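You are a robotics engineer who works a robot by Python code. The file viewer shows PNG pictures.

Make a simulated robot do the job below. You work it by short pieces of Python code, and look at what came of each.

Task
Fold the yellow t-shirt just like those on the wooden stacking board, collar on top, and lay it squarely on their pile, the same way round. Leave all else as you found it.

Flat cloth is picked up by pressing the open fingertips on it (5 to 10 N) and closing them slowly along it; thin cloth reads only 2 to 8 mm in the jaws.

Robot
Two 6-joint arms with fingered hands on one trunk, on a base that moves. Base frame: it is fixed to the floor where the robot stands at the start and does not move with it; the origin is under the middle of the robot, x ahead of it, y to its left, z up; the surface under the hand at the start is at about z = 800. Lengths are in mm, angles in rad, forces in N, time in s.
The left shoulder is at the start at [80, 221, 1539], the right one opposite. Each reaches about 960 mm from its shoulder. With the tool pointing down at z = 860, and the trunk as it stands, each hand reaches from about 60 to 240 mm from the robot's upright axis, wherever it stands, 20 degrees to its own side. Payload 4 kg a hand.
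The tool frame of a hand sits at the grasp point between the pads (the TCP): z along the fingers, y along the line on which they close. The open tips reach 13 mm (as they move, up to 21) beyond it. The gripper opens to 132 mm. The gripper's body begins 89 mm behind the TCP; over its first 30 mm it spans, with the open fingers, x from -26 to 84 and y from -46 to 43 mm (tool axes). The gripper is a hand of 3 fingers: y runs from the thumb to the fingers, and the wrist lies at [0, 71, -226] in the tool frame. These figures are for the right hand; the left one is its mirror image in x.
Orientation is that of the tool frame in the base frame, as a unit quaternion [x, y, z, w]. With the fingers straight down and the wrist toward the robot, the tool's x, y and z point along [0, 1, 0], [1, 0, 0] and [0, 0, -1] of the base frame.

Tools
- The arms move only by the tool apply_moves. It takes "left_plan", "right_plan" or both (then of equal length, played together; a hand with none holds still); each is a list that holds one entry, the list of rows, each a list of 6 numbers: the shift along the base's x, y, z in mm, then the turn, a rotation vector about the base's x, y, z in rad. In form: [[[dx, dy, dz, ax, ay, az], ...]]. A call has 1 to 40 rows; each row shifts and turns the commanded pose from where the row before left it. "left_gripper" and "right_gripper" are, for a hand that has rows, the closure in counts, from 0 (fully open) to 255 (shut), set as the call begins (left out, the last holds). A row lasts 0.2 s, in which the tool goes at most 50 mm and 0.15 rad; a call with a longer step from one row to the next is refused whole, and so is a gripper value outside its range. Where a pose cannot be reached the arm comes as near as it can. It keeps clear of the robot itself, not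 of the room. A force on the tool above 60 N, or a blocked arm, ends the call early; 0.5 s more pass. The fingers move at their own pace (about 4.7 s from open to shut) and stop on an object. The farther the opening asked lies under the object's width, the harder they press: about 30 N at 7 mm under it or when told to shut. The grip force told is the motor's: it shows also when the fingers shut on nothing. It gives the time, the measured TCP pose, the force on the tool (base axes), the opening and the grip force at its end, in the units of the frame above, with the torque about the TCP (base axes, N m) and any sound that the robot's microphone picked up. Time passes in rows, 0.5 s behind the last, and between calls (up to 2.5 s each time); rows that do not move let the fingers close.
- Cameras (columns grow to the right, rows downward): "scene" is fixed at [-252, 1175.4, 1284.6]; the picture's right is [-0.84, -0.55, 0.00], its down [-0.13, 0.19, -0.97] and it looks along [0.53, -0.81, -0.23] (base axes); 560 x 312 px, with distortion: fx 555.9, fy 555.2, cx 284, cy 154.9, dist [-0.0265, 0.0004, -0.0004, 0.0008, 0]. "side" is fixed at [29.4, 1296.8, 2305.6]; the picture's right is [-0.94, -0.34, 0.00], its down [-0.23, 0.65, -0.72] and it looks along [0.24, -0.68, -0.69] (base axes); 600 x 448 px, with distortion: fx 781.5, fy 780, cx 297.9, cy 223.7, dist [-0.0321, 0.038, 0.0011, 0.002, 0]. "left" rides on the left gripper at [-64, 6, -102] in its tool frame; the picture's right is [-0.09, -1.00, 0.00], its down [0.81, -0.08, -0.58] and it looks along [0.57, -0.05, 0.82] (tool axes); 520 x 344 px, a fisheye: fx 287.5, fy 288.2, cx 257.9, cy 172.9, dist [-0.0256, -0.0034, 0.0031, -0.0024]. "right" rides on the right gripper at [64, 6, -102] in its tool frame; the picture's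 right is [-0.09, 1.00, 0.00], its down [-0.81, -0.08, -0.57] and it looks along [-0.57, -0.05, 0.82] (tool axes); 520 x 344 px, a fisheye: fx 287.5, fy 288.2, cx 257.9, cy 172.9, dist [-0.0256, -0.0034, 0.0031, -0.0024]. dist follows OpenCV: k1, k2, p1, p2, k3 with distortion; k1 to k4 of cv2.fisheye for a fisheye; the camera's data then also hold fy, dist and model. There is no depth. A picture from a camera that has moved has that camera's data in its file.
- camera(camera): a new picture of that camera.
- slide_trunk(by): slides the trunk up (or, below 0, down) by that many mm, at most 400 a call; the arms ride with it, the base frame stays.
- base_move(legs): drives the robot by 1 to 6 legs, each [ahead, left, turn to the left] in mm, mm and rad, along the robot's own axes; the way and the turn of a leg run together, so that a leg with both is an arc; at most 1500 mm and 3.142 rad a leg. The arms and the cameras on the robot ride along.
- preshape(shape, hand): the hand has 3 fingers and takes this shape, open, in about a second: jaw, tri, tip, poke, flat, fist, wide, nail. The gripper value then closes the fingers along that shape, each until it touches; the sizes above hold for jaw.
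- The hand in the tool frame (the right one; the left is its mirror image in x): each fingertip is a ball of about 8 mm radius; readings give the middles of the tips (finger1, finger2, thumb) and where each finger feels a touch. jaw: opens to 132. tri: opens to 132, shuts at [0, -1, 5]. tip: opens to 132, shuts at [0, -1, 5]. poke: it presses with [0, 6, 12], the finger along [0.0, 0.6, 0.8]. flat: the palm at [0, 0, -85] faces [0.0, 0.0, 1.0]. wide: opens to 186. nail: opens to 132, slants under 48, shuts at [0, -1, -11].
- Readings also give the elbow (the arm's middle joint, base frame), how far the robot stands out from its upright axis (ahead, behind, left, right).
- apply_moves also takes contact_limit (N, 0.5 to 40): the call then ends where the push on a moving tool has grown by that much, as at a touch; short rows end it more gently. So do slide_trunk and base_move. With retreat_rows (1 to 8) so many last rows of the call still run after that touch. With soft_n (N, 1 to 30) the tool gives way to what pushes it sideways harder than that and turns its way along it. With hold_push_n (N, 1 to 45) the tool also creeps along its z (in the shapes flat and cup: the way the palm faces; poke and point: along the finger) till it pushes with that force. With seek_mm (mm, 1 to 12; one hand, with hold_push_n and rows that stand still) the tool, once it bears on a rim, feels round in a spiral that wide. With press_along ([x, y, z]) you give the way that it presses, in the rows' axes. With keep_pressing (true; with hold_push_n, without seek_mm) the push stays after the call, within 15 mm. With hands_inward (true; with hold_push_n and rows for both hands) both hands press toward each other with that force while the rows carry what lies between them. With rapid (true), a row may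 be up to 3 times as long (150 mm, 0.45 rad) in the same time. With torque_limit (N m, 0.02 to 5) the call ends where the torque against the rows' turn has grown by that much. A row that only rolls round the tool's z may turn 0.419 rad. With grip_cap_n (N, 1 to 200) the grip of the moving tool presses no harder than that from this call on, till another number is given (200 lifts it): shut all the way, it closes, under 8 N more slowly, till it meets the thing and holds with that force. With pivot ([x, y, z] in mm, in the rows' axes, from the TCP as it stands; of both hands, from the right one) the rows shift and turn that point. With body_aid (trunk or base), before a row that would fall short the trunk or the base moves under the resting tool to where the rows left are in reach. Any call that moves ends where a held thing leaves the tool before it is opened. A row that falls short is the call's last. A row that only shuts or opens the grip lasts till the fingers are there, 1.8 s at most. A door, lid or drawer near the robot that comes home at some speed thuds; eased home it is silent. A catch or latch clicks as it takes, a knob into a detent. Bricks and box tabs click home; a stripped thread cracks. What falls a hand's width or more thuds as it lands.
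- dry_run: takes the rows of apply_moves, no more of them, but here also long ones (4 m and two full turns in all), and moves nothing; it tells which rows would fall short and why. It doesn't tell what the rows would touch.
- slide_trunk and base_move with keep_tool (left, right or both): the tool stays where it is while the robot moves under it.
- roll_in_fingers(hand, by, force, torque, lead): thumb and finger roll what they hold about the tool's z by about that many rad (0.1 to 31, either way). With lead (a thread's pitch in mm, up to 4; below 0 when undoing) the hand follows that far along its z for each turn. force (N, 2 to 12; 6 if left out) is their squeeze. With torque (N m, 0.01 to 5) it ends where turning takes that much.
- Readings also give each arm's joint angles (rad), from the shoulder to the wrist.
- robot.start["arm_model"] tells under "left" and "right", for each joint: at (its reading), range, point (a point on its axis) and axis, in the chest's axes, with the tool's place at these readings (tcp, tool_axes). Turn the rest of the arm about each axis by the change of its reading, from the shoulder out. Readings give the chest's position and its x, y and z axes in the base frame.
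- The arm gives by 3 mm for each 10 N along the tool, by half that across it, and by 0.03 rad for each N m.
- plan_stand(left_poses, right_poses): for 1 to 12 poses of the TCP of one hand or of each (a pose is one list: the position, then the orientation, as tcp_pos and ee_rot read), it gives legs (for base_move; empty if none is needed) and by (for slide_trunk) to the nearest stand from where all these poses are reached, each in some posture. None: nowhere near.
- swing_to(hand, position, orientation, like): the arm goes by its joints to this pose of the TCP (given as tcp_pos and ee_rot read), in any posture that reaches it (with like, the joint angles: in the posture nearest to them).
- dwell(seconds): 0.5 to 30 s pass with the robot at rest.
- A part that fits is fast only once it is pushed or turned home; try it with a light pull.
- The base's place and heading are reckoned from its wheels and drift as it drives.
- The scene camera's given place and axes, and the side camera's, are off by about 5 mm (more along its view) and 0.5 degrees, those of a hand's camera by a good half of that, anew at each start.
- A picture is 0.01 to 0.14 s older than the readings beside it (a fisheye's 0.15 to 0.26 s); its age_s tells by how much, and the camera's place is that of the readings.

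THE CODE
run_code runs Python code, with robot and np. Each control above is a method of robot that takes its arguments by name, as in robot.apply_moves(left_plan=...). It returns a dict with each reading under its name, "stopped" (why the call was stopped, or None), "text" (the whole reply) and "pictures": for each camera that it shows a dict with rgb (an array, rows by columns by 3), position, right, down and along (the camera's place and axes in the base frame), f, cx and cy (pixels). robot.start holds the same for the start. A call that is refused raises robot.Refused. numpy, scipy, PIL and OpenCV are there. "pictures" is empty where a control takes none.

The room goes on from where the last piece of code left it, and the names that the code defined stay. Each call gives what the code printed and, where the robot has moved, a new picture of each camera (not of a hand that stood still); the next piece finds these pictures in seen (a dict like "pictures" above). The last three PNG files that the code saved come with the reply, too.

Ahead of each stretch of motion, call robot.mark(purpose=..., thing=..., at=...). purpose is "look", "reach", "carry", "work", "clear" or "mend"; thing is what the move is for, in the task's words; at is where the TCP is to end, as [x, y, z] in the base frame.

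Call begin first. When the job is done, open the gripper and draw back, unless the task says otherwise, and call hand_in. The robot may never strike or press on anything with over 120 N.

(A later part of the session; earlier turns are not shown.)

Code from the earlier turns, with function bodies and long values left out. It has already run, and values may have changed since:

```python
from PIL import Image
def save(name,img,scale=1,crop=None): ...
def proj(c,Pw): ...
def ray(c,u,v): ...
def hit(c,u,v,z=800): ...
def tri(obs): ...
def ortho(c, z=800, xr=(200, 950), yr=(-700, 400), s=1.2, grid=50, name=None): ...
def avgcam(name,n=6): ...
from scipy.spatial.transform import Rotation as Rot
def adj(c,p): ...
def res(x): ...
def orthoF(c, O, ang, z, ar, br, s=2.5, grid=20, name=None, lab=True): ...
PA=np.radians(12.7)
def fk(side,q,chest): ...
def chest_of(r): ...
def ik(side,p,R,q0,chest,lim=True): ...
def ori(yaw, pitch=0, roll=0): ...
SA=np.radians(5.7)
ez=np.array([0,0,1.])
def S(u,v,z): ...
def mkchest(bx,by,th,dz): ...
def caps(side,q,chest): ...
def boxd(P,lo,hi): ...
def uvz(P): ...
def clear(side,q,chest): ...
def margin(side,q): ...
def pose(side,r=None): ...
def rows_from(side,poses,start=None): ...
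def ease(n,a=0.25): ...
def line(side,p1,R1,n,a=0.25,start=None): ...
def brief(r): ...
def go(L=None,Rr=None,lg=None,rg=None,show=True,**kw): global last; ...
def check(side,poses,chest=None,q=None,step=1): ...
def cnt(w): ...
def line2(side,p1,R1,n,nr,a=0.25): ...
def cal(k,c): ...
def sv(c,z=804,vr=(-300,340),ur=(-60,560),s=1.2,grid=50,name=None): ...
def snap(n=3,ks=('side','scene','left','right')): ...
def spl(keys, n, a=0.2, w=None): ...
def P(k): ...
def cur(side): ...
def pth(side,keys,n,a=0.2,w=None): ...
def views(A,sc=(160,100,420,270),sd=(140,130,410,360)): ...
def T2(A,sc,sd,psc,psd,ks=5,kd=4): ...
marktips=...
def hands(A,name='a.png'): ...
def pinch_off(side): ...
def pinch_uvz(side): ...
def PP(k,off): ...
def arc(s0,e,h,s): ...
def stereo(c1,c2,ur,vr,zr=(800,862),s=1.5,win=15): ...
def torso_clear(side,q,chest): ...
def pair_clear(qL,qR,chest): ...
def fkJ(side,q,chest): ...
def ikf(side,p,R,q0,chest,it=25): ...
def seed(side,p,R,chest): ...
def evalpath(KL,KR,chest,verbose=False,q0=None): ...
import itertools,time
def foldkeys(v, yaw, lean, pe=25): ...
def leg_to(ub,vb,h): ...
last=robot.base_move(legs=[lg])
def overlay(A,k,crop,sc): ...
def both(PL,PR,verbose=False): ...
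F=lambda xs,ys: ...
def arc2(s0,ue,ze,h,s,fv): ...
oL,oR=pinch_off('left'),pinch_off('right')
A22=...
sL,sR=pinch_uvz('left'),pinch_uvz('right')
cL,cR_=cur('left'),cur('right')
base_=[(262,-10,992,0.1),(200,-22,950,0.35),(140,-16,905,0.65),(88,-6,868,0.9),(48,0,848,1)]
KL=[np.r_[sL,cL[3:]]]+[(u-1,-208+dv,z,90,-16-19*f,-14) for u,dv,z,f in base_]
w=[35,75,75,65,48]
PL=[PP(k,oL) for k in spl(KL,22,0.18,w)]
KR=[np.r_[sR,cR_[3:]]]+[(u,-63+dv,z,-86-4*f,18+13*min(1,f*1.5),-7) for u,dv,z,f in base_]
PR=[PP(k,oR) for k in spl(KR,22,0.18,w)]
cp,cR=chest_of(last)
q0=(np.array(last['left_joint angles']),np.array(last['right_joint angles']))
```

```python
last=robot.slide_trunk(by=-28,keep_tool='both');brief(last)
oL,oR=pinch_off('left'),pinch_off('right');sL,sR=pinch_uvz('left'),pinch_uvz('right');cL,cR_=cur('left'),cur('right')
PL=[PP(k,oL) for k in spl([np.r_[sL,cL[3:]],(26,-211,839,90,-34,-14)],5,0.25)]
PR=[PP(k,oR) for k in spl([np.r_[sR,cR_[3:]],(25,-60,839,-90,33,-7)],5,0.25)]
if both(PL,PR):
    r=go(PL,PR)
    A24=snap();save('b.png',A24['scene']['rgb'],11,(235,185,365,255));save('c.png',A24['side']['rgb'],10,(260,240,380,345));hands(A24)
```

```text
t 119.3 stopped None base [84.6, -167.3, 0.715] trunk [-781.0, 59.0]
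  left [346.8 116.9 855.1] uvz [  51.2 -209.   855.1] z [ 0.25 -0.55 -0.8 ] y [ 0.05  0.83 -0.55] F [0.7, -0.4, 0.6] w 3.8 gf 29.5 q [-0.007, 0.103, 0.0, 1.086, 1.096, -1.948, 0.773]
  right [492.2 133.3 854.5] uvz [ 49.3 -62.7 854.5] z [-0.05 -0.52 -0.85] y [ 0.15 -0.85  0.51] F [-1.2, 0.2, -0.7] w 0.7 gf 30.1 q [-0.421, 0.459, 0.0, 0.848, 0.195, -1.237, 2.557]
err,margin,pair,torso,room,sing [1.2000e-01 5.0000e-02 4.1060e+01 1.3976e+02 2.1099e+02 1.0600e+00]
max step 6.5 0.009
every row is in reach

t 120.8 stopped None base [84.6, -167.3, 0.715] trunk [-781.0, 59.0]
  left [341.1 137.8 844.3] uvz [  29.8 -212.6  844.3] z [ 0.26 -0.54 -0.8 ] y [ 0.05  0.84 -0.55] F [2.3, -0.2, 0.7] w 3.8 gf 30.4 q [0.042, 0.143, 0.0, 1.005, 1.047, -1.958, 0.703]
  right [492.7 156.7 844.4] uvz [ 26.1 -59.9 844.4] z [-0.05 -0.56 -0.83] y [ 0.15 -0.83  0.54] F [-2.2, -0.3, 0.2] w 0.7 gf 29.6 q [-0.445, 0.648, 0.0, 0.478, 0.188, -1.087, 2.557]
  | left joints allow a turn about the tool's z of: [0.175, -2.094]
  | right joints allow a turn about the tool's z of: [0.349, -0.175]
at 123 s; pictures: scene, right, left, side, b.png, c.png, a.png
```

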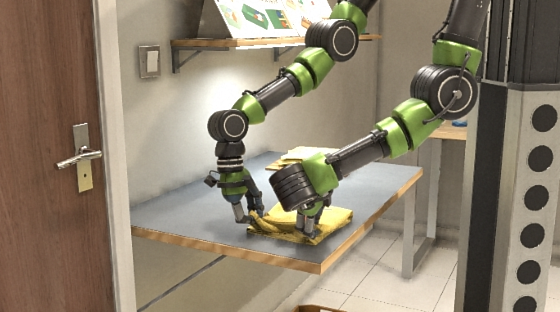

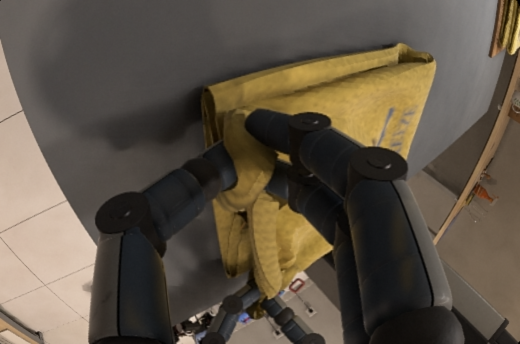

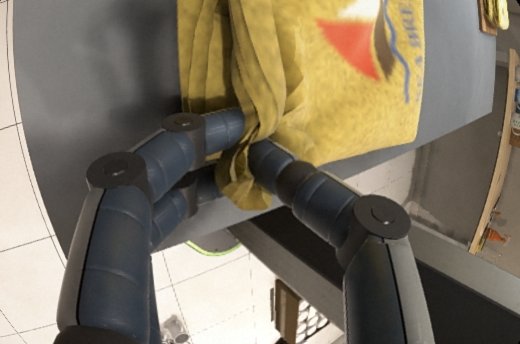

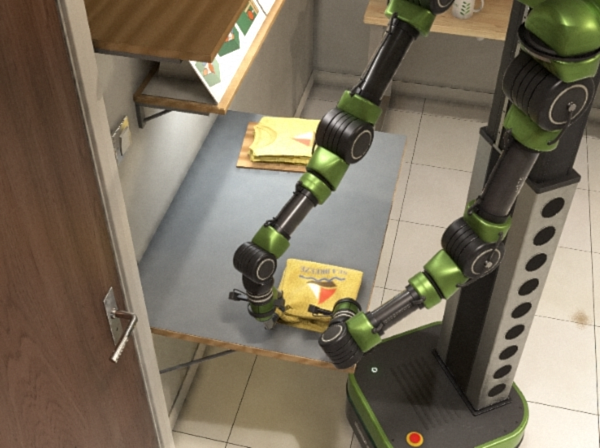

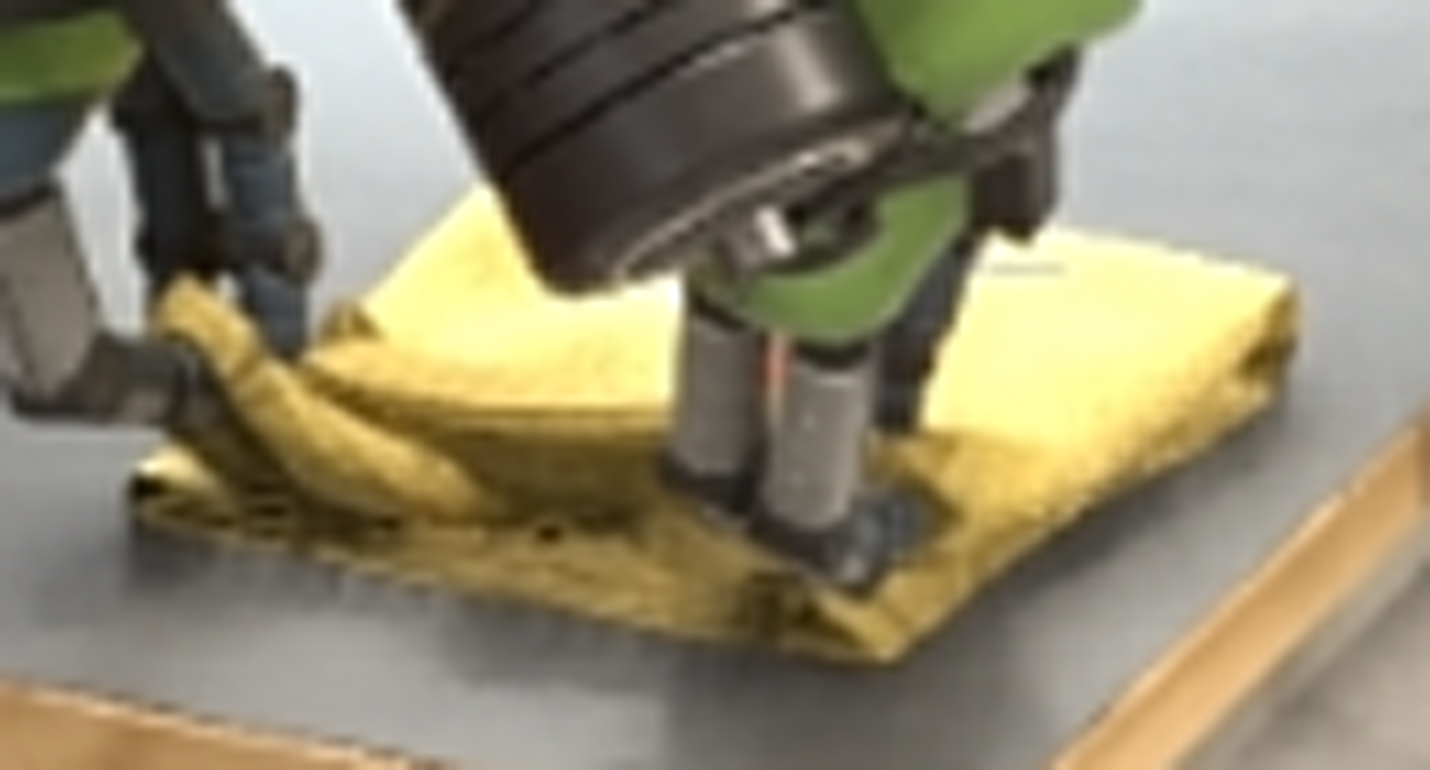

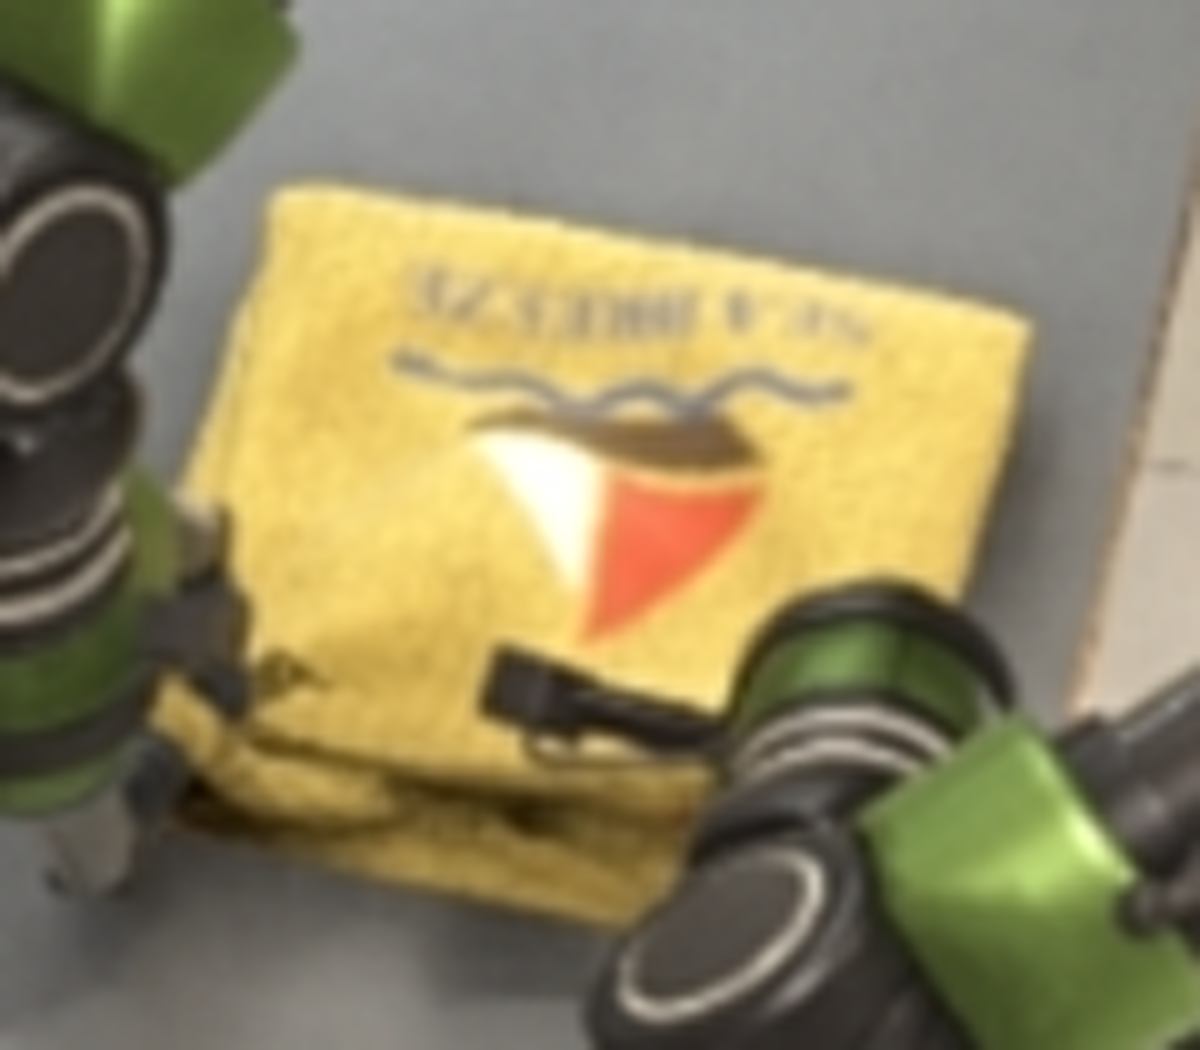

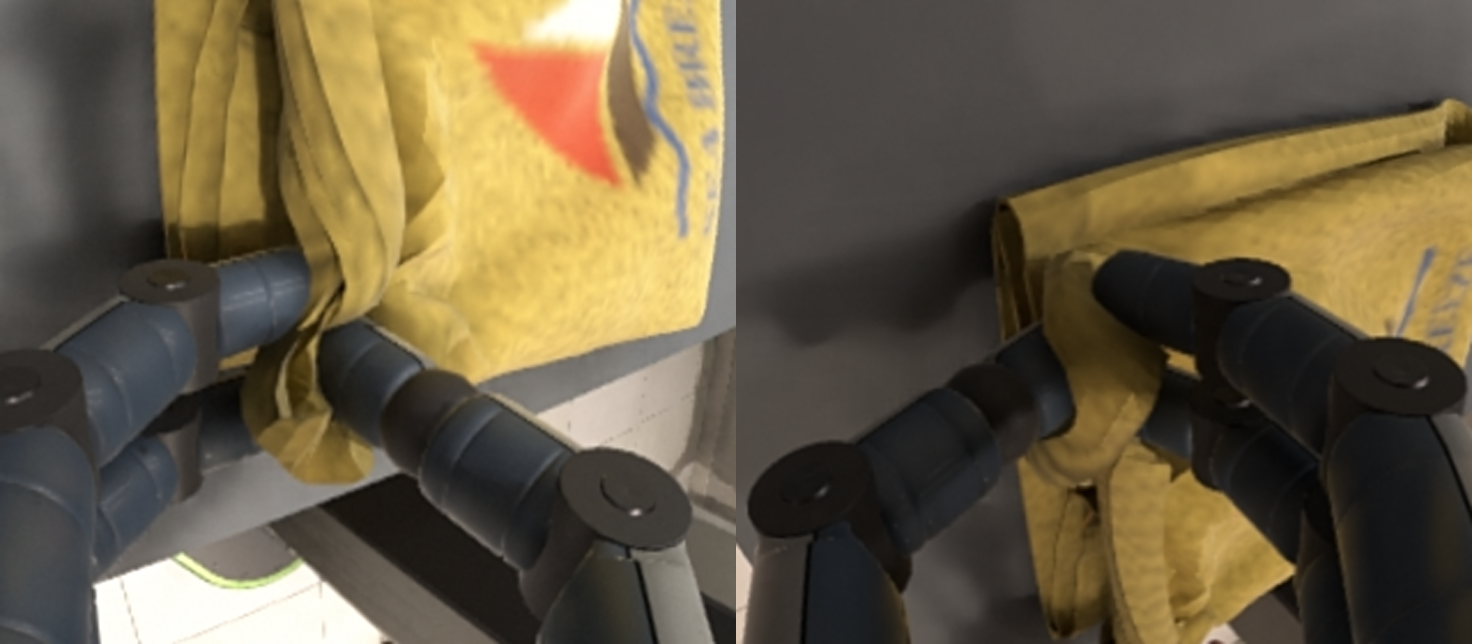

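```python
robot.mark(purpose='clear',thing='yellow t-shirt: let go of the shoulders',at=[float(x) for x in S(10,-45,895)])
w=[1,1.2,1.2]
PL=pth('left',[(20,-213,847,90,-30,-14),(-14,-213,849,92,-17,-13),(5,-220,895,108,-6,-8)],14,w=w,a=0.15)
PR=pth('right',[(17,-60,847,-90,29,-7),(-14,-60,849,-88,15,-6),(10,-48,895,-70,6,-4)],14,w=w,a=0.15)
if both(PL,PR):
    r=go(PL,PR,cnt(56),cnt(56))
    A25=snap();save('b.png',A25['scene']['rgb'],11,(235,185,365,255));save('c.png',A25['side']['rgb'],10,(260,240,380,345))
    vr=(-280,10);ur=(-40,290)
    ims=[sv(A25[k],z=z,vr=vr,ur=ur,s=2.2,grid=50) for k,z in(('left',828),('right',828))]
    Image.fromarray(np.hstack(ims)).save('a.png')
```

```text
err,margin,pair,torso,room,sing [2.9000e-01 5.0000e-02 4.7470e+01 9.3160e+01 1.9051e+02 1.0100e+00]
max step 16.4 0.104
every row is in reach

t 126.8 stopped None base [84.6, -167.2, 0.715] trunk [-781.0, 59.0]
  left [331.3 161.5 895.5] uvz [   5.3 -220.   895.5] z [ 0.17 -0.04 -0.98] y [-0.39  0.91 -0.11] F [0.1, 0.2, 0.3] w 55.7 gf 0.0 q [-0.101, -0.164, 0.0, 1.723, 0.813, -1.607, 1.325]
  right [504.1 173.5 895.8] uvz [ 10.5 -46.9 895.8] z [-0.02 -0.12 -0.99] y [ 0.44 -0.89  0.1 ] F [-0.3, 1.0, 0.2] w 56.4 gf 0.1 q [-0.328, 0.29, 0.0, 1.239, 0.55, -1.258, 2.084]
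  | left joints allow a turn about the tool's z of: [0.698, -1.396]
  | right joints allow a turn about the tool's z of: [0.698, -1.745]
at 127 s; pictures: scene, right, left, side, b.png, c.png, a.png
```

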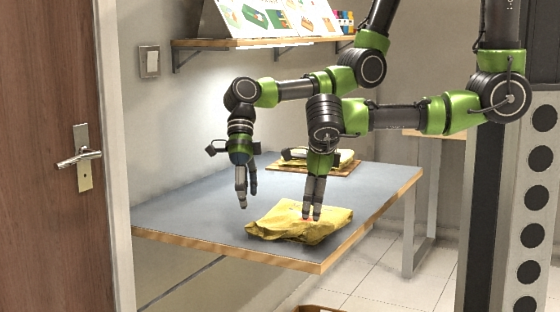

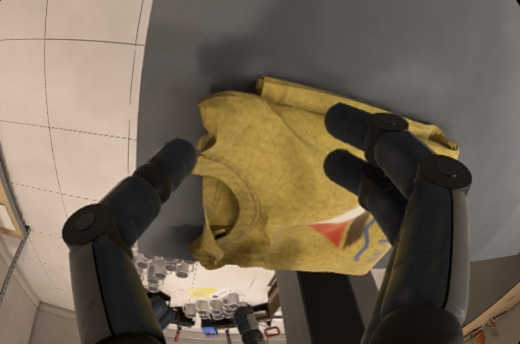

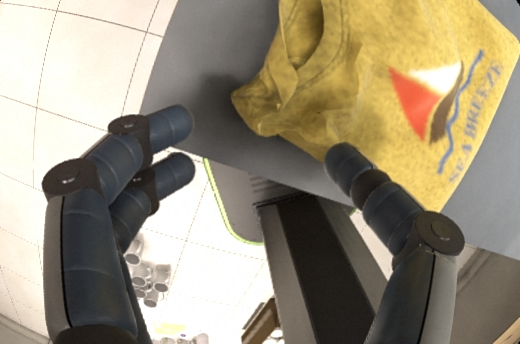

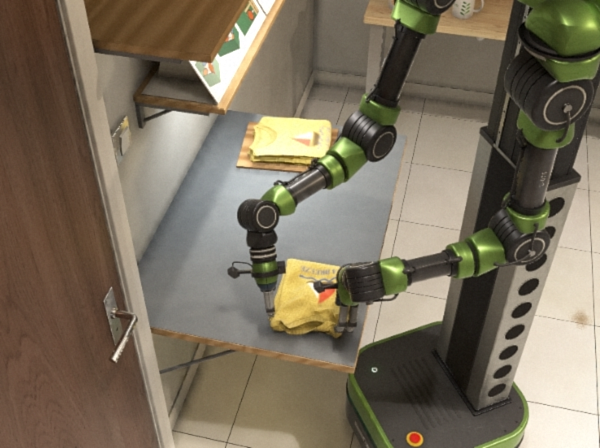

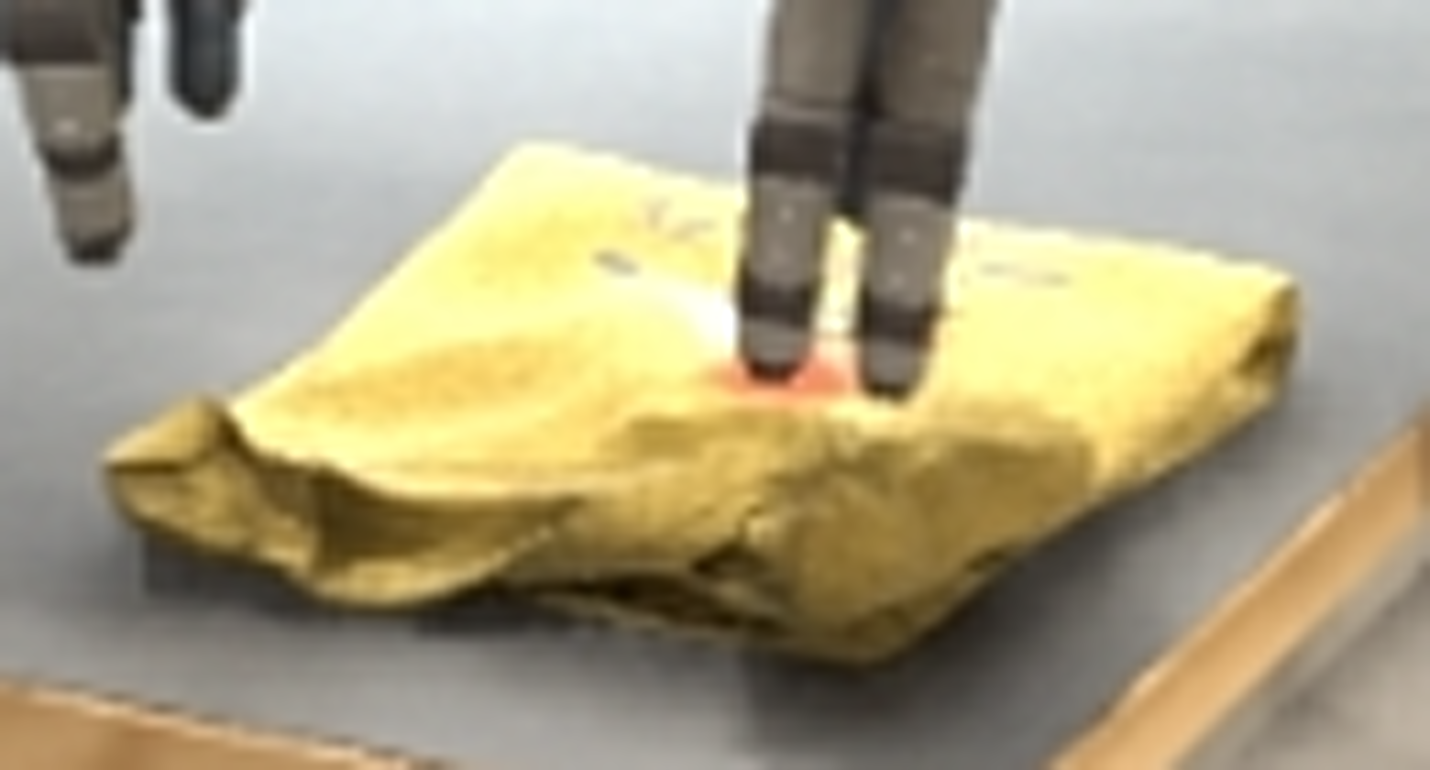

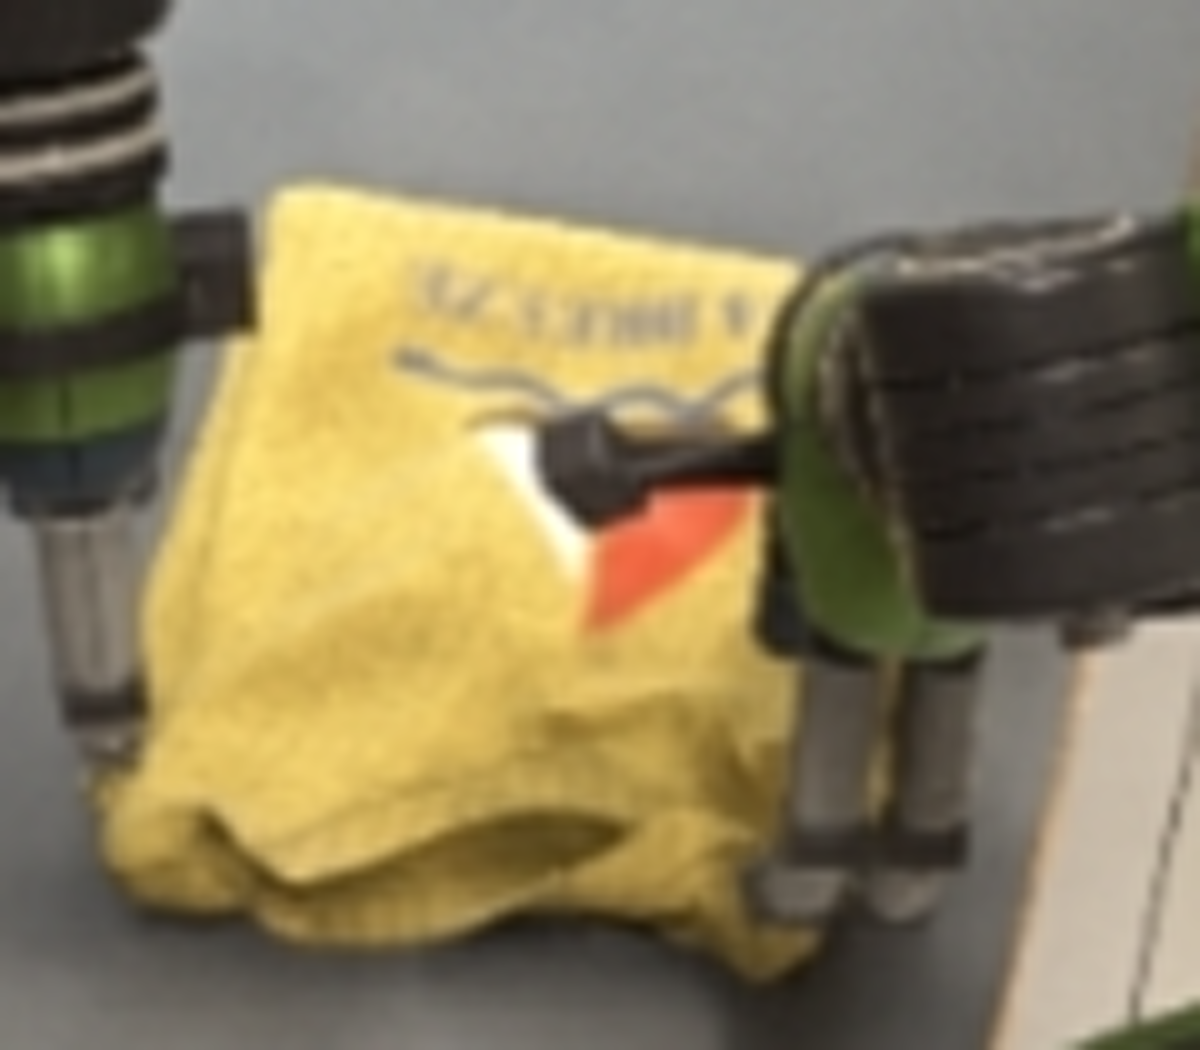

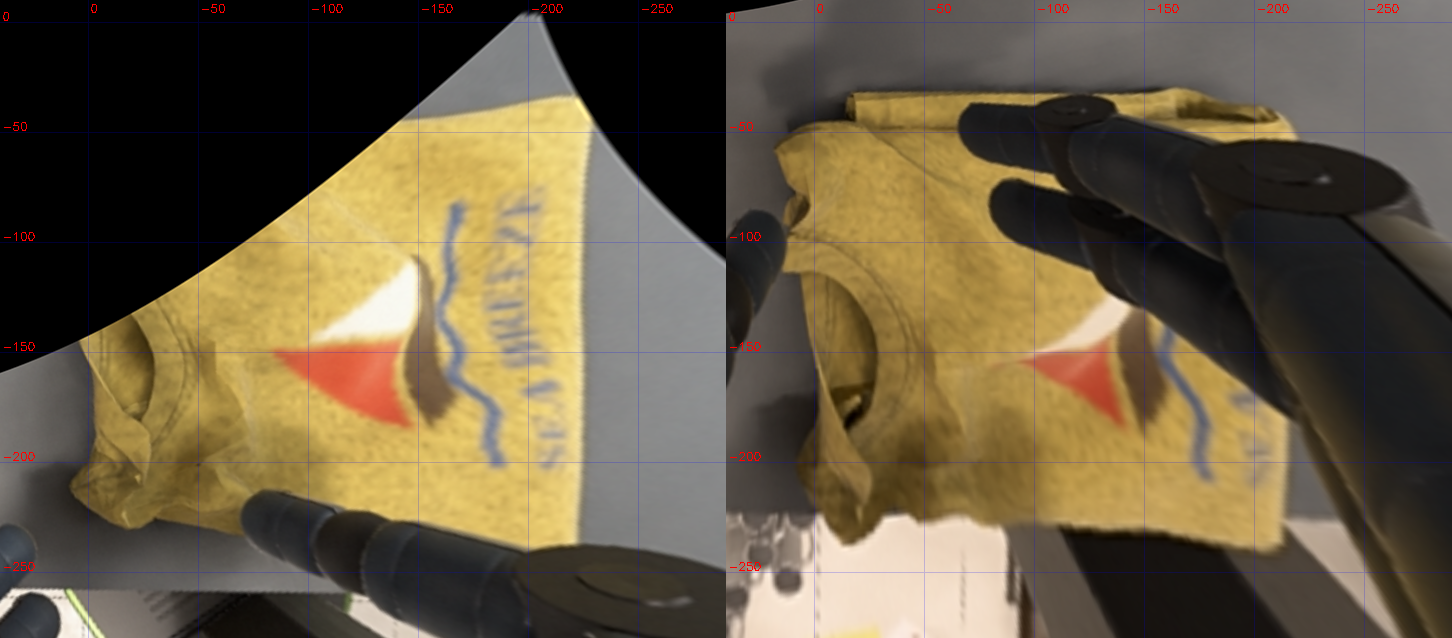

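```python
save('a.png',A25['left']['rgb'],6,(215,0,420,170))
save('b.png',A25['right']['rgb'],6,(175,65,385,285))
def T3(*obs):
    p,e=tri(obs);return uvz(p).round(),np.round(e,1).tolist()
sc=lambda x,y:(A25['scene'],235+(x+.5)/11-.5,185+(y+.5)/11-.5);sd=lambda x,y:(A25['side'],260+(x+.5)/10-.5,240+(y+.5)/10-.5)
print('nose far',T3(sc(525,143),sd(285,185)))
print('far sh',T3(sc(103,465),sd(105,850)))
print('far neck',T3(sc(215,398),sd(205,808)))
print('sail tip',T3((A25['left'],388,67),(A25['right'],304,225),sd(590,635)))
print('near sh',T3((A25['left'],231,96),sd(765,982)))
print('nose near',T3(sc(1295,285),(A25['left'],438,205)))
print('hem far',T3((A25['right'],258,80),sc(140,520)))
```

```text
nose far (array([202., -43., 839.]), [[0.2, -0.0], [-0.2, 0.1]])
far sh (array([-14., -54., 829.]), [[0.2, -0.1], [-0.2, 0.1]])
far neck (array([ -9., -78., 846.]), [[0.0, -0.0], [-0.0, 0.0]])
sail tip (array([  85., -151.,  829.]), [[1.0, 2.7], [-4.0, -2.6], [-0.2, -1.2]])
near sh (array([  -6., -215.,  818.]), [[0.1, 1.2], [-0.3, 0.1]])
nose near (array([ 222., -233.,  823.]), [[-0.4, 0.5], [0.6, 1.5]])
hem far (array([ 19., -43., 803.]), [[-0.5, -0.9], [0.3, -0.1]])
at 127 s; pictures: a.png, b.png
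```

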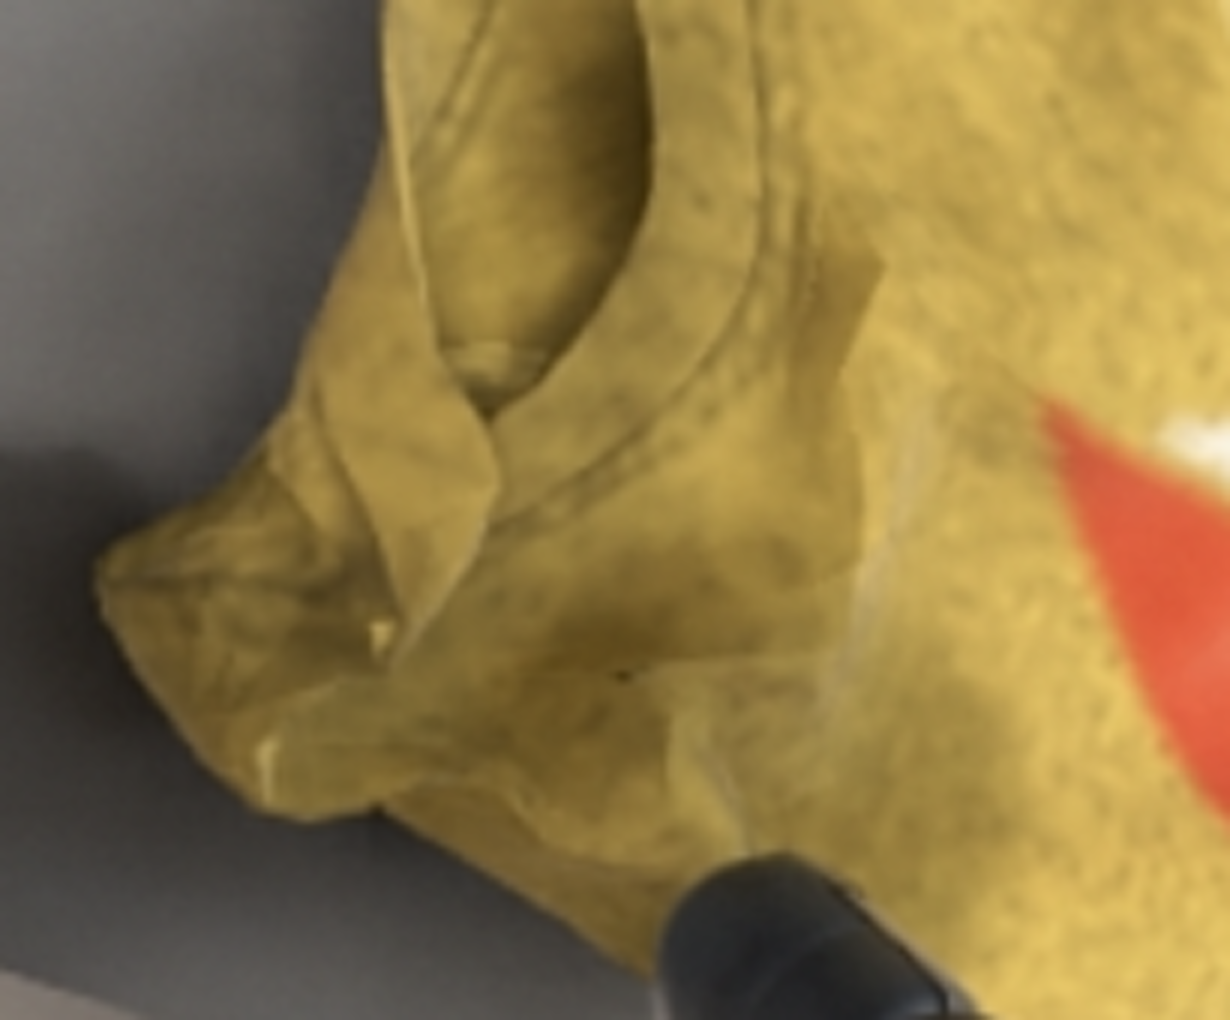

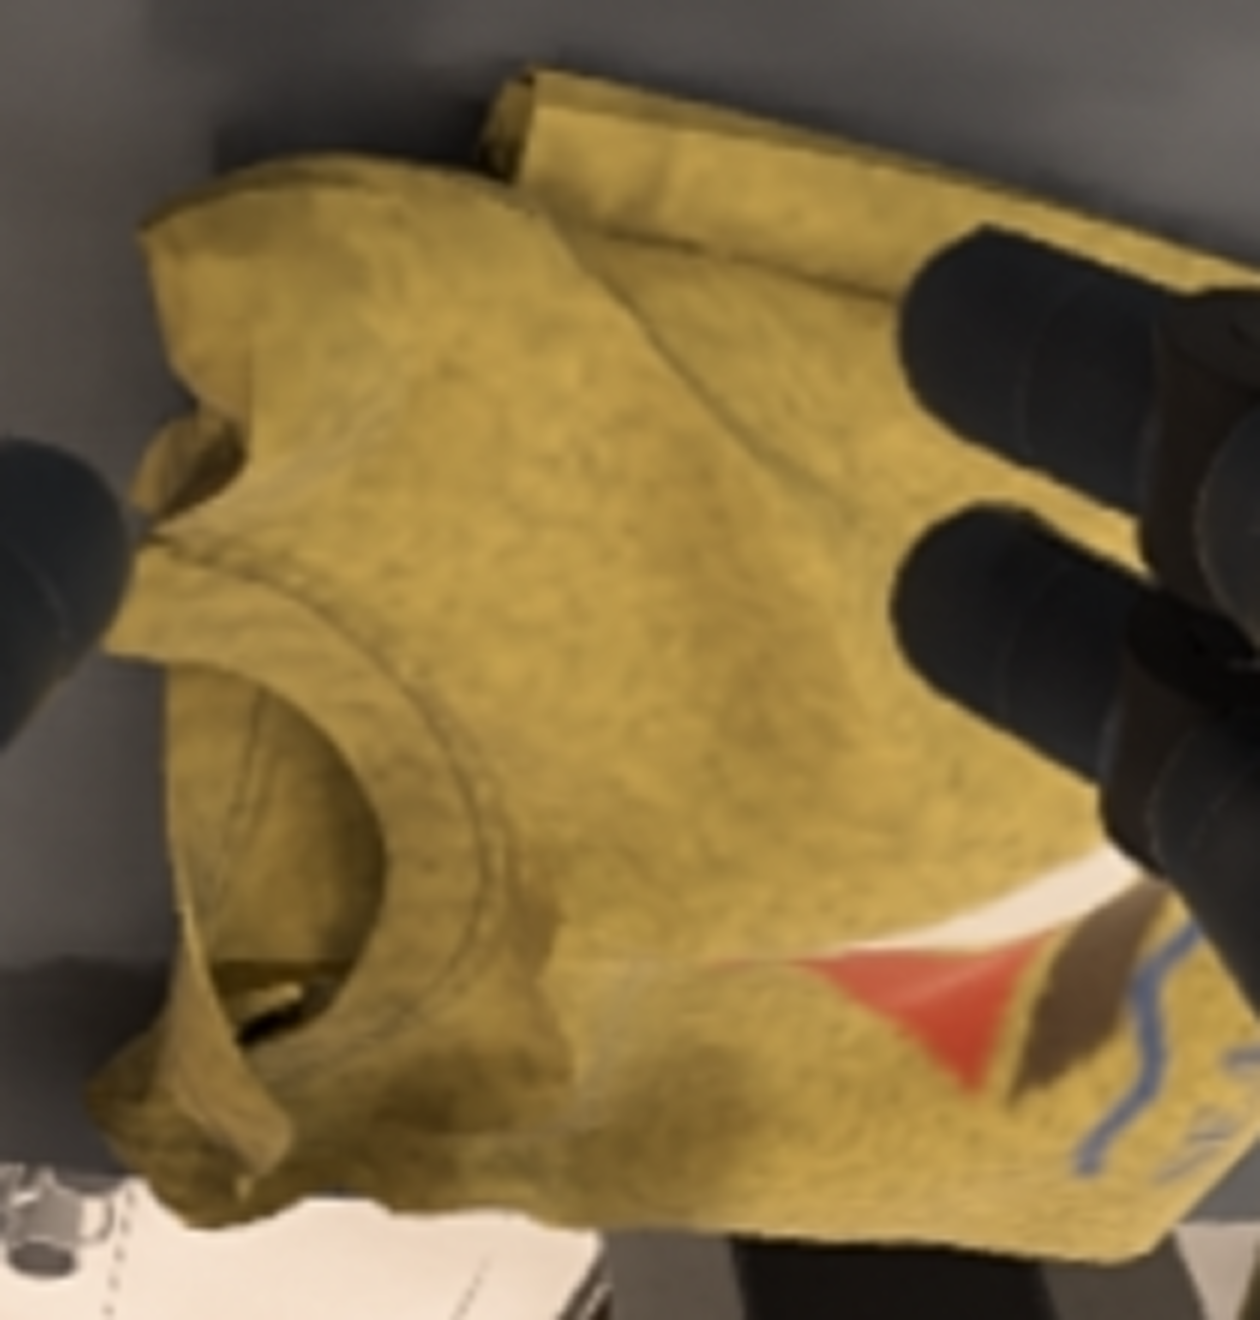

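```python
ch=chest_of(last);q0=(np.array(last['left_joint angles']),np.array(last['right_joint angles']))
for yl in(165,172,180):
    print(yl);evalpath([(30,-215,885,135,0,-3),(52,-206,860,yl,0,0),(52,-206,816,yl,-4,0)],[(30,-55,885,-35,6,0),(52,-62,860,0,3,0),(52,-62,816,0,-4,0)],ch,True,q0)
def Rpk(psi,th):  # packet frame: x toward the collar end, z its top; th = collar end raised
    return (Rot.from_euler('z',SA+np.radians(psi))*Rot.from_euler('y',-np.radians(th))).as_matrix()
def mkgrip(pL,pR):
    c=(pL[0]+pR[0])/2;Rk=Rpk(90,0)
    return [(Rk.T@(p[0]-c),Rk.T@p[1]) for p in(pL,pR)]
def PK(G,c,psi,th,spread=0):
    Rk=Rpk(psi,th);out=[]
    for i,(d,R) in enumerate(G):
        s=1 if i==0 else -1
        out.append((np.array(c)+Rk@d,Rk@Rot.from_euler('x',-s*np.radians(spread)).as_matrix()@R))
    return out
G=mkgrip(P((52,-206,816,170,-4,0)),P((52,-62,816,0,-4,0)))
ea=np.array([np.cos(PA),np.sin(PA),0]);eb=np.array([-np.sin(PA),np.cos(PA),0]);PC=np.array([690,-500,0.])
def Q(a,b,z): return PC+a*ea+b*eb+z*ez
print(uvz(Q(0,0,0)))
lift=[(S(52,-134,816),90,0),(S(80,-134,890),88,18),(S(130,-130,970),80,38),(S(190,-115,1045),62,55),(S(220,-105,1050),36,58)]
pp=[PK(G,*k) for k in lift];evalpath([p[0] for p in pp],[p[1] for p in pp],ch,True)
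lay=[(Q(-125,-2,1045),7,58),(Q(-60,-2,970),7,42),(Q(0,-2,905),7,22),(Q(51,-2,866),7,4),(Q(51,-2,856),7,0),(Q(51,-2,910),7,10)]
pp=[PK(G,*k) for k in lay];best=[]
for ub,vb,h,dz in itertools.product((600,660,720,780),(-380,-420,-460,-500),(-8,7,20),(-11,-60)):
    b=S(ub,vb,0);o=evalpath([p[0] for p in pp],[p[1] for p in pp],mkchest(b[0],b[1],SA+np.radians(h),dz))
    if o[0]<2: best.append((round(float(min(o[1]*200,o[2]+25,o[3],o[4]*2)),1),ub,vb,h,dz,o.round(2).tolist()))
for x in sorted(best,key=lambda x:-x[0])[:14]:print('  ',x)
```

```text
165
[3.0000e-02 4.9000e-01 4.4370e+01 8.7750e+01 1.8903e+02 1.2300e+00] [-0.29 -0.21  0.    1.76  0.63 -1.23  1.9 ] [-0.32  0.29  0.    1.2   0.6  -1.52  1.51]
[7.0000e-02 2.3000e-01 3.8390e+01 9.2210e+01 1.9001e+02 8.6000e-01] [-0.44 -0.23  0.    1.71  0.36 -0.86  2.56] [-0.3   0.35  0.    1.03  0.51 -1.78  0.92]
[1.6000e-01 2.6000e-01 5.8720e+01 9.1110e+01 1.6829e+02 6.8000e-01] [-0.42 -0.23  0.    1.56  0.51 -0.68  2.39] [-0.26  0.53  0.    0.56  0.56 -1.64  0.75]
172
[3.0000e-02 4.9000e-01 4.4370e+01 8.7750e+01 1.8903e+02 1.2300e+00] [-0.29 -0.21  0.    1.76  0.63 -1.23  1.9 ] [-0.32  0.29  0.    1.2   0.6  -1.52  1.51]
[3.0000e-02 2.3000e-01 3.8360e+01 9.3240e+01 1.9001e+02 8.1000e-01] [-0.47 -0.24  0.    1.71  0.25 -0.81  2.75] [-0.3   0.35  0.    1.03  0.51 -1.78  0.92]
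[1.4000e-01 2.6000e-01 5.8910e+01 9.2350e+01 1.6829e+02 6.1000e-01] [-0.46 -0.24  0.    1.56  0.36 -0.61  2.62] [-0.26  0.53  0.    0.56  0.56 -1.64  0.75]
180
[3.0000e-02 4.9000e-01 4.4370e+01 8.7750e+01 1.8903e+02 1.2300e+00] [-0.29 -0.21  0.    1.76  0.63 -1.23  1.9 ] [-0.32  0.29  0.    1.2   0.6  -1.52  1.51]
[6.0000e-02 2.0000e-02 3.8380e+01 9.4870e+01 1.9001e+02 7.8000e-01] [-0.51 -0.24  0.    1.72  0.1  -0.78  2.99] [-0.3   0.35  0.    1.03  0.51 -1.78  0.92]
[1.1000e-01 7.0000e-02 5.9000e+01 9.4470e+01 1.6829e+02 5.7000e-01] [-0.5  -0.25  0.    1.57  0.15 -0.57  2.93] [-0.26  0.53  0.    0.56  0.56 -1.64  0.75]
[699.12982636  71.21471679   0.        ]
[1.500e-01 2.600e-01 5.892e+01 9.192e+01 1.682e+02 6.300e-01] [-0.45 -0.24  0.    1.56  0.41 -0.63  2.55] [-0.26  0.53  0.    0.56  0.56 -1.64  0.75]
[ 0.0000e+00 -9.0000e-02  5.8960e+01  1.0649e+02  1.1838e+02  8.0000e-01] [-0.78 -0.29  0.    1.81 -0.28 -0.8   3.1 ] [-0.11  0.16  0.    1.32  0.73 -1.86  0.72]
[ 3.000e-02 -1.700e-01  5.895e+01  1.037e+02  7.815e+01  1.090e+00] [-1.13 -0.25  0.    1.92 -0.68 -1.09  3.18] [ 0.15 -0.11  0.    1.76  0.96 -1.92  0.59]
[1.0000e-02 1.0000e-01 5.8960e+01 8.2800e+00 1.2103e+02 1.0900e+00] [-1.31 -0.24  0.    2.   -0.81 -1.09  2.9 ] [ 0.53 -0.37  0.    2.06  1.16 -1.89  0.45]
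[ 1.3000e-01  3.5000e-01  5.8970e+01 -6.2000e+01  1.9908e+02  6.9000e-01] [-1.1  -0.37  0.    2.09 -0.3  -0.69  2.22] [ 0.72 -0.66  0.    2.22  1.18 -1.57  0.39]
   (69.9, 780, -460, 7, -11, [0.27, 0.35, 58.75, 70.67, 39.57, 0.53])
   (60.4, 780, -420, 7, -11, [0.23, 0.3, 58.71, 69.23, 39.7, 0.39])
   (57.1, 780, -420, 20, -11, [0.26, 0.31, 58.73, 57.14, 39.74, 0.25])
   (56.3, 720, -420, 7, -11, [0.19, 0.32, 58.86, 56.27, 39.83, 0.53])
   (55.4, 660, -420, -8, -11, [0.28, 0.33, 58.96, 55.44, 39.83, 0.63])
   (54.9, 720, -420, -8, -11, [0.22, 0.27, 58.94, 67.47, 39.83, 0.43])
   (54.2, 780, -500, 7, -60, [0.23, 0.27, 58.93, 76.8, 39.61, 0.75])
   (53.8, 720, -460, 7, -11, [0.18, 0.36, 58.92, 53.85, 39.66, 0.62])
   (53.5, 780, -380, 7, -11, [0.28, 0.27, 58.92, 71.0, 39.72, 0.31])
   (53.0, 720, -380, 7, -11, [0.29, 0.26, 58.8, 62.73, 39.74, 0.45])
   (51.9, 720, -500, 7, -60, [0.18, 0.27, 58.94, 51.88, 39.68, 0.83])
   (42.5, 720, -460, 7, -60, [0.17, 0.21, 58.9, 53.63, 39.84, 0.76])
   (42.4, 660, -460, -8, -60, [0.27, 0.21, 58.95, 56.6, 39.57, 0.71])
   (41.3, 780, -460, 7, -60, [0.17, 0.21, 58.84, 70.92, 39.84, 0.65])
at 127 s; pictures: none, as the robot has not moved
```

```python
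G=mkgrip(P((52,-206,816,168,-4,0)),P((52,-62,816,0,-4,0)))
best=[]
for du,dv,t1,t2,p1 in itertools.product((0,30,60),(0,40,80),(15,25,35),(40,55),(86,78)):
    lift=[(S(52,-134,816),90,0),(S(52+du*.4,-134+dv*.15,890),90-(90-p1)*.3,t1*.45),(S(52+du*.8,-134+dv*.4,975),p1,t1),(S(52+du,-134+dv*.8,1040),62,(t1+t2)/2),(S(52+du,-134+dv,1052),40,t2)]
    pp=[PK(G,*k) for k in lift];o=evalpath([p[0] for p in pp],[p[1] for p in pp],ch)
    if o[0]<2: best.append((round(float(min(o[1]*200,o[3])),1),du,dv,t1,t2,p1,o.round(2).tolist()))
for x in sorted(best,key=lambda x:-x[0])[:25]:print('  ',x)
```

```text
(37.4, 0, 0, 35, 40, 78, [0.15, 0.19, 58.87, 69.39, 81.43, 0.65])
   (37.4, 0, 0, 35, 55, 78, [0.15, 0.19, 58.87, 71.94, 81.43, 0.65])
   (36.8, 0, 40, 35, 40, 78, [0.29, 0.18, 58.87, 67.21, 68.39, 0.65])
   (36.8, 0, 40, 35, 55, 78, [0.15, 0.18, 58.87, 57.58, 68.39, 0.65])
   (36.4, 0, 80, 35, 40, 78, [0.23, 0.18, 58.87, 80.21, 46.14, 0.65])
   (36.4, 0, 80, 35, 55, 78, [0.29, 0.18, 58.79, 55.43, 56.09, 0.65])
   (32.5, 30, 80, 35, 40, 78, [0.21, 0.16, 58.87, 66.07, 46.14, 0.65])
   (32.5, 30, 80, 35, 55, 78, [0.3, 0.16, 58.81, 40.53, 52.05, 0.65])
   (32.1, 0, 0, 25, 40, 78, [0.22, 0.16, 58.82, 69.39, 78.17, 0.65])
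   (32.1, 0, 0, 25, 55, 78, [0.22, 0.16, 58.82, 71.96, 78.17, 0.65])
   (31.7, 30, 40, 35, 40, 78, [0.22, 0.16, 58.87, 53.38, 64.74, 0.65])
   (31.7, 30, 40, 35, 55, 78, [0.15, 0.16, 58.87, 44.37, 64.74, 0.65])
   (29.1, 0, 40, 25, 40, 78, [0.26, 0.15, 58.83, 67.21, 65.67, 0.65])
   (29.1, 0, 40, 25, 55, 78, [0.26, 0.15, 58.83, 57.59, 65.67, 0.65])
   (27.3, 30, 0, 35, 40, 78, [0.15, 0.14, 58.87, 59.11, 78.12, 0.65])
   (27.3, 30, 0, 35, 55, 78, [0.15, 0.14, 58.87, 60.29, 78.12, 0.65])
   (26.5, 0, 80, 25, 40, 78, [0.22, 0.13, 58.84, 80.21, 38.43, 0.65])
   (26.5, 0, 80, 25, 55, 78, [0.29, 0.13, 58.84, 55.43, 50.47, 0.65])
   (24.3, 30, 0, 25, 40, 78, [0.29, 0.12, 58.87, 59.11, 68.96, 0.65])
   (24.3, 30, 0, 25, 55, 78, [0.29, 0.12, 58.86, 60.31, 68.96, 0.65])
   (21.2, 30, 40, 25, 40, 78, [0.29, 0.11, 58.79, 53.38, 55.49, 0.65])
   (21.2, 30, 40, 25, 55, 78, [0.29, 0.11, 58.79, 44.38, 55.49, 0.65])
   (18.7, 60, 80, 35, 40, 78, [0.21, 0.09, 58.87, 51.75, 46.13, 0.65])
   (18.7, 60, 80, 35, 55, 78, [0.2, 0.09, 58.82, 24.11, 51.8, 0.65])
   (18.5, 30, 80, 25, 40, 78, [0.25, 0.09, 58.8, 66.07, 38.0, 0.65])
at 127 s; pictures: none, as the robot has not moved
```

```python
robot.mark(purpose='reach',thing='folded yellow t-shirt: both side edges behind the shoulders',at=[float(x) for x in S(52,-62,816)])
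w=[1,1]
PL=pth('left',[(30,-217,888,138,0,-3),(52,-209,866,168,-1,0)],12,w=w,a=0.2)
PR=pth('right',[(32,-52,886,-35,6,-1),(52,-58,866,0,1,0)],12,w=w,a=0.2)
if both(PL,PR):
    r=go(PL,PR,cnt(52),cnt(52))
    A26=snap()
    vr=(-280,10);ur=(-40,240)
    ims=[marktips(marktips(sv(A26[k],z=z,vr=vr,ur=ur,s=2.5,grid=20),'left',vr,ur,2.5),'right',vr,ur,2.5) for k,z in(('left',810),('right',810))]
    Image.fromarray(np.hstack(ims)).save('a.png')
    save('b.png',A26['scene']['rgb'],9,(225,165,375,255))
```

```text
err,margin,pair,torso,room,sing [1.3000e-01 1.9000e-01 5.0810e+01 8.5960e+01 1.8076e+02 8.4000e-01]
max step 7.3 0.129
every row is in reach

t 129.8 stopped None base [84.6, -167.3, 0.715] trunk [-781.0, 59.0]
  left [346.6 115.8 866. ] uvz [  52.3 -209.3  866. ] z [ 0.01 -0.01 -1.  ] y [-0.99  0.12 -0.01] F [-0.3, 0.7, 0.1] w 51.6 gf 0.0 q [-0.449, -0.26, 0.0, 1.749, 0.339, -0.845, 2.616]
  right [496.7 130.6 865.8] uvz [ 52.4 -58.5 865.8] z [ 0.02  0.   -1.  ] y [0.99 0.1  0.02] F [-0.3, 0.0, 0.8] w 52.1 gf 0.1 q [-0.288, 0.354, 0.0, 1.04, 0.531, -1.819, 0.922]
  | left joints allow a turn about the tool's z of: [1.92, -0.175]
  | right joints allow a turn about the tool's z of: [1.92, -4.014]
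at 130 s; pictures: scene, right, left, side, a.png, b.png
```

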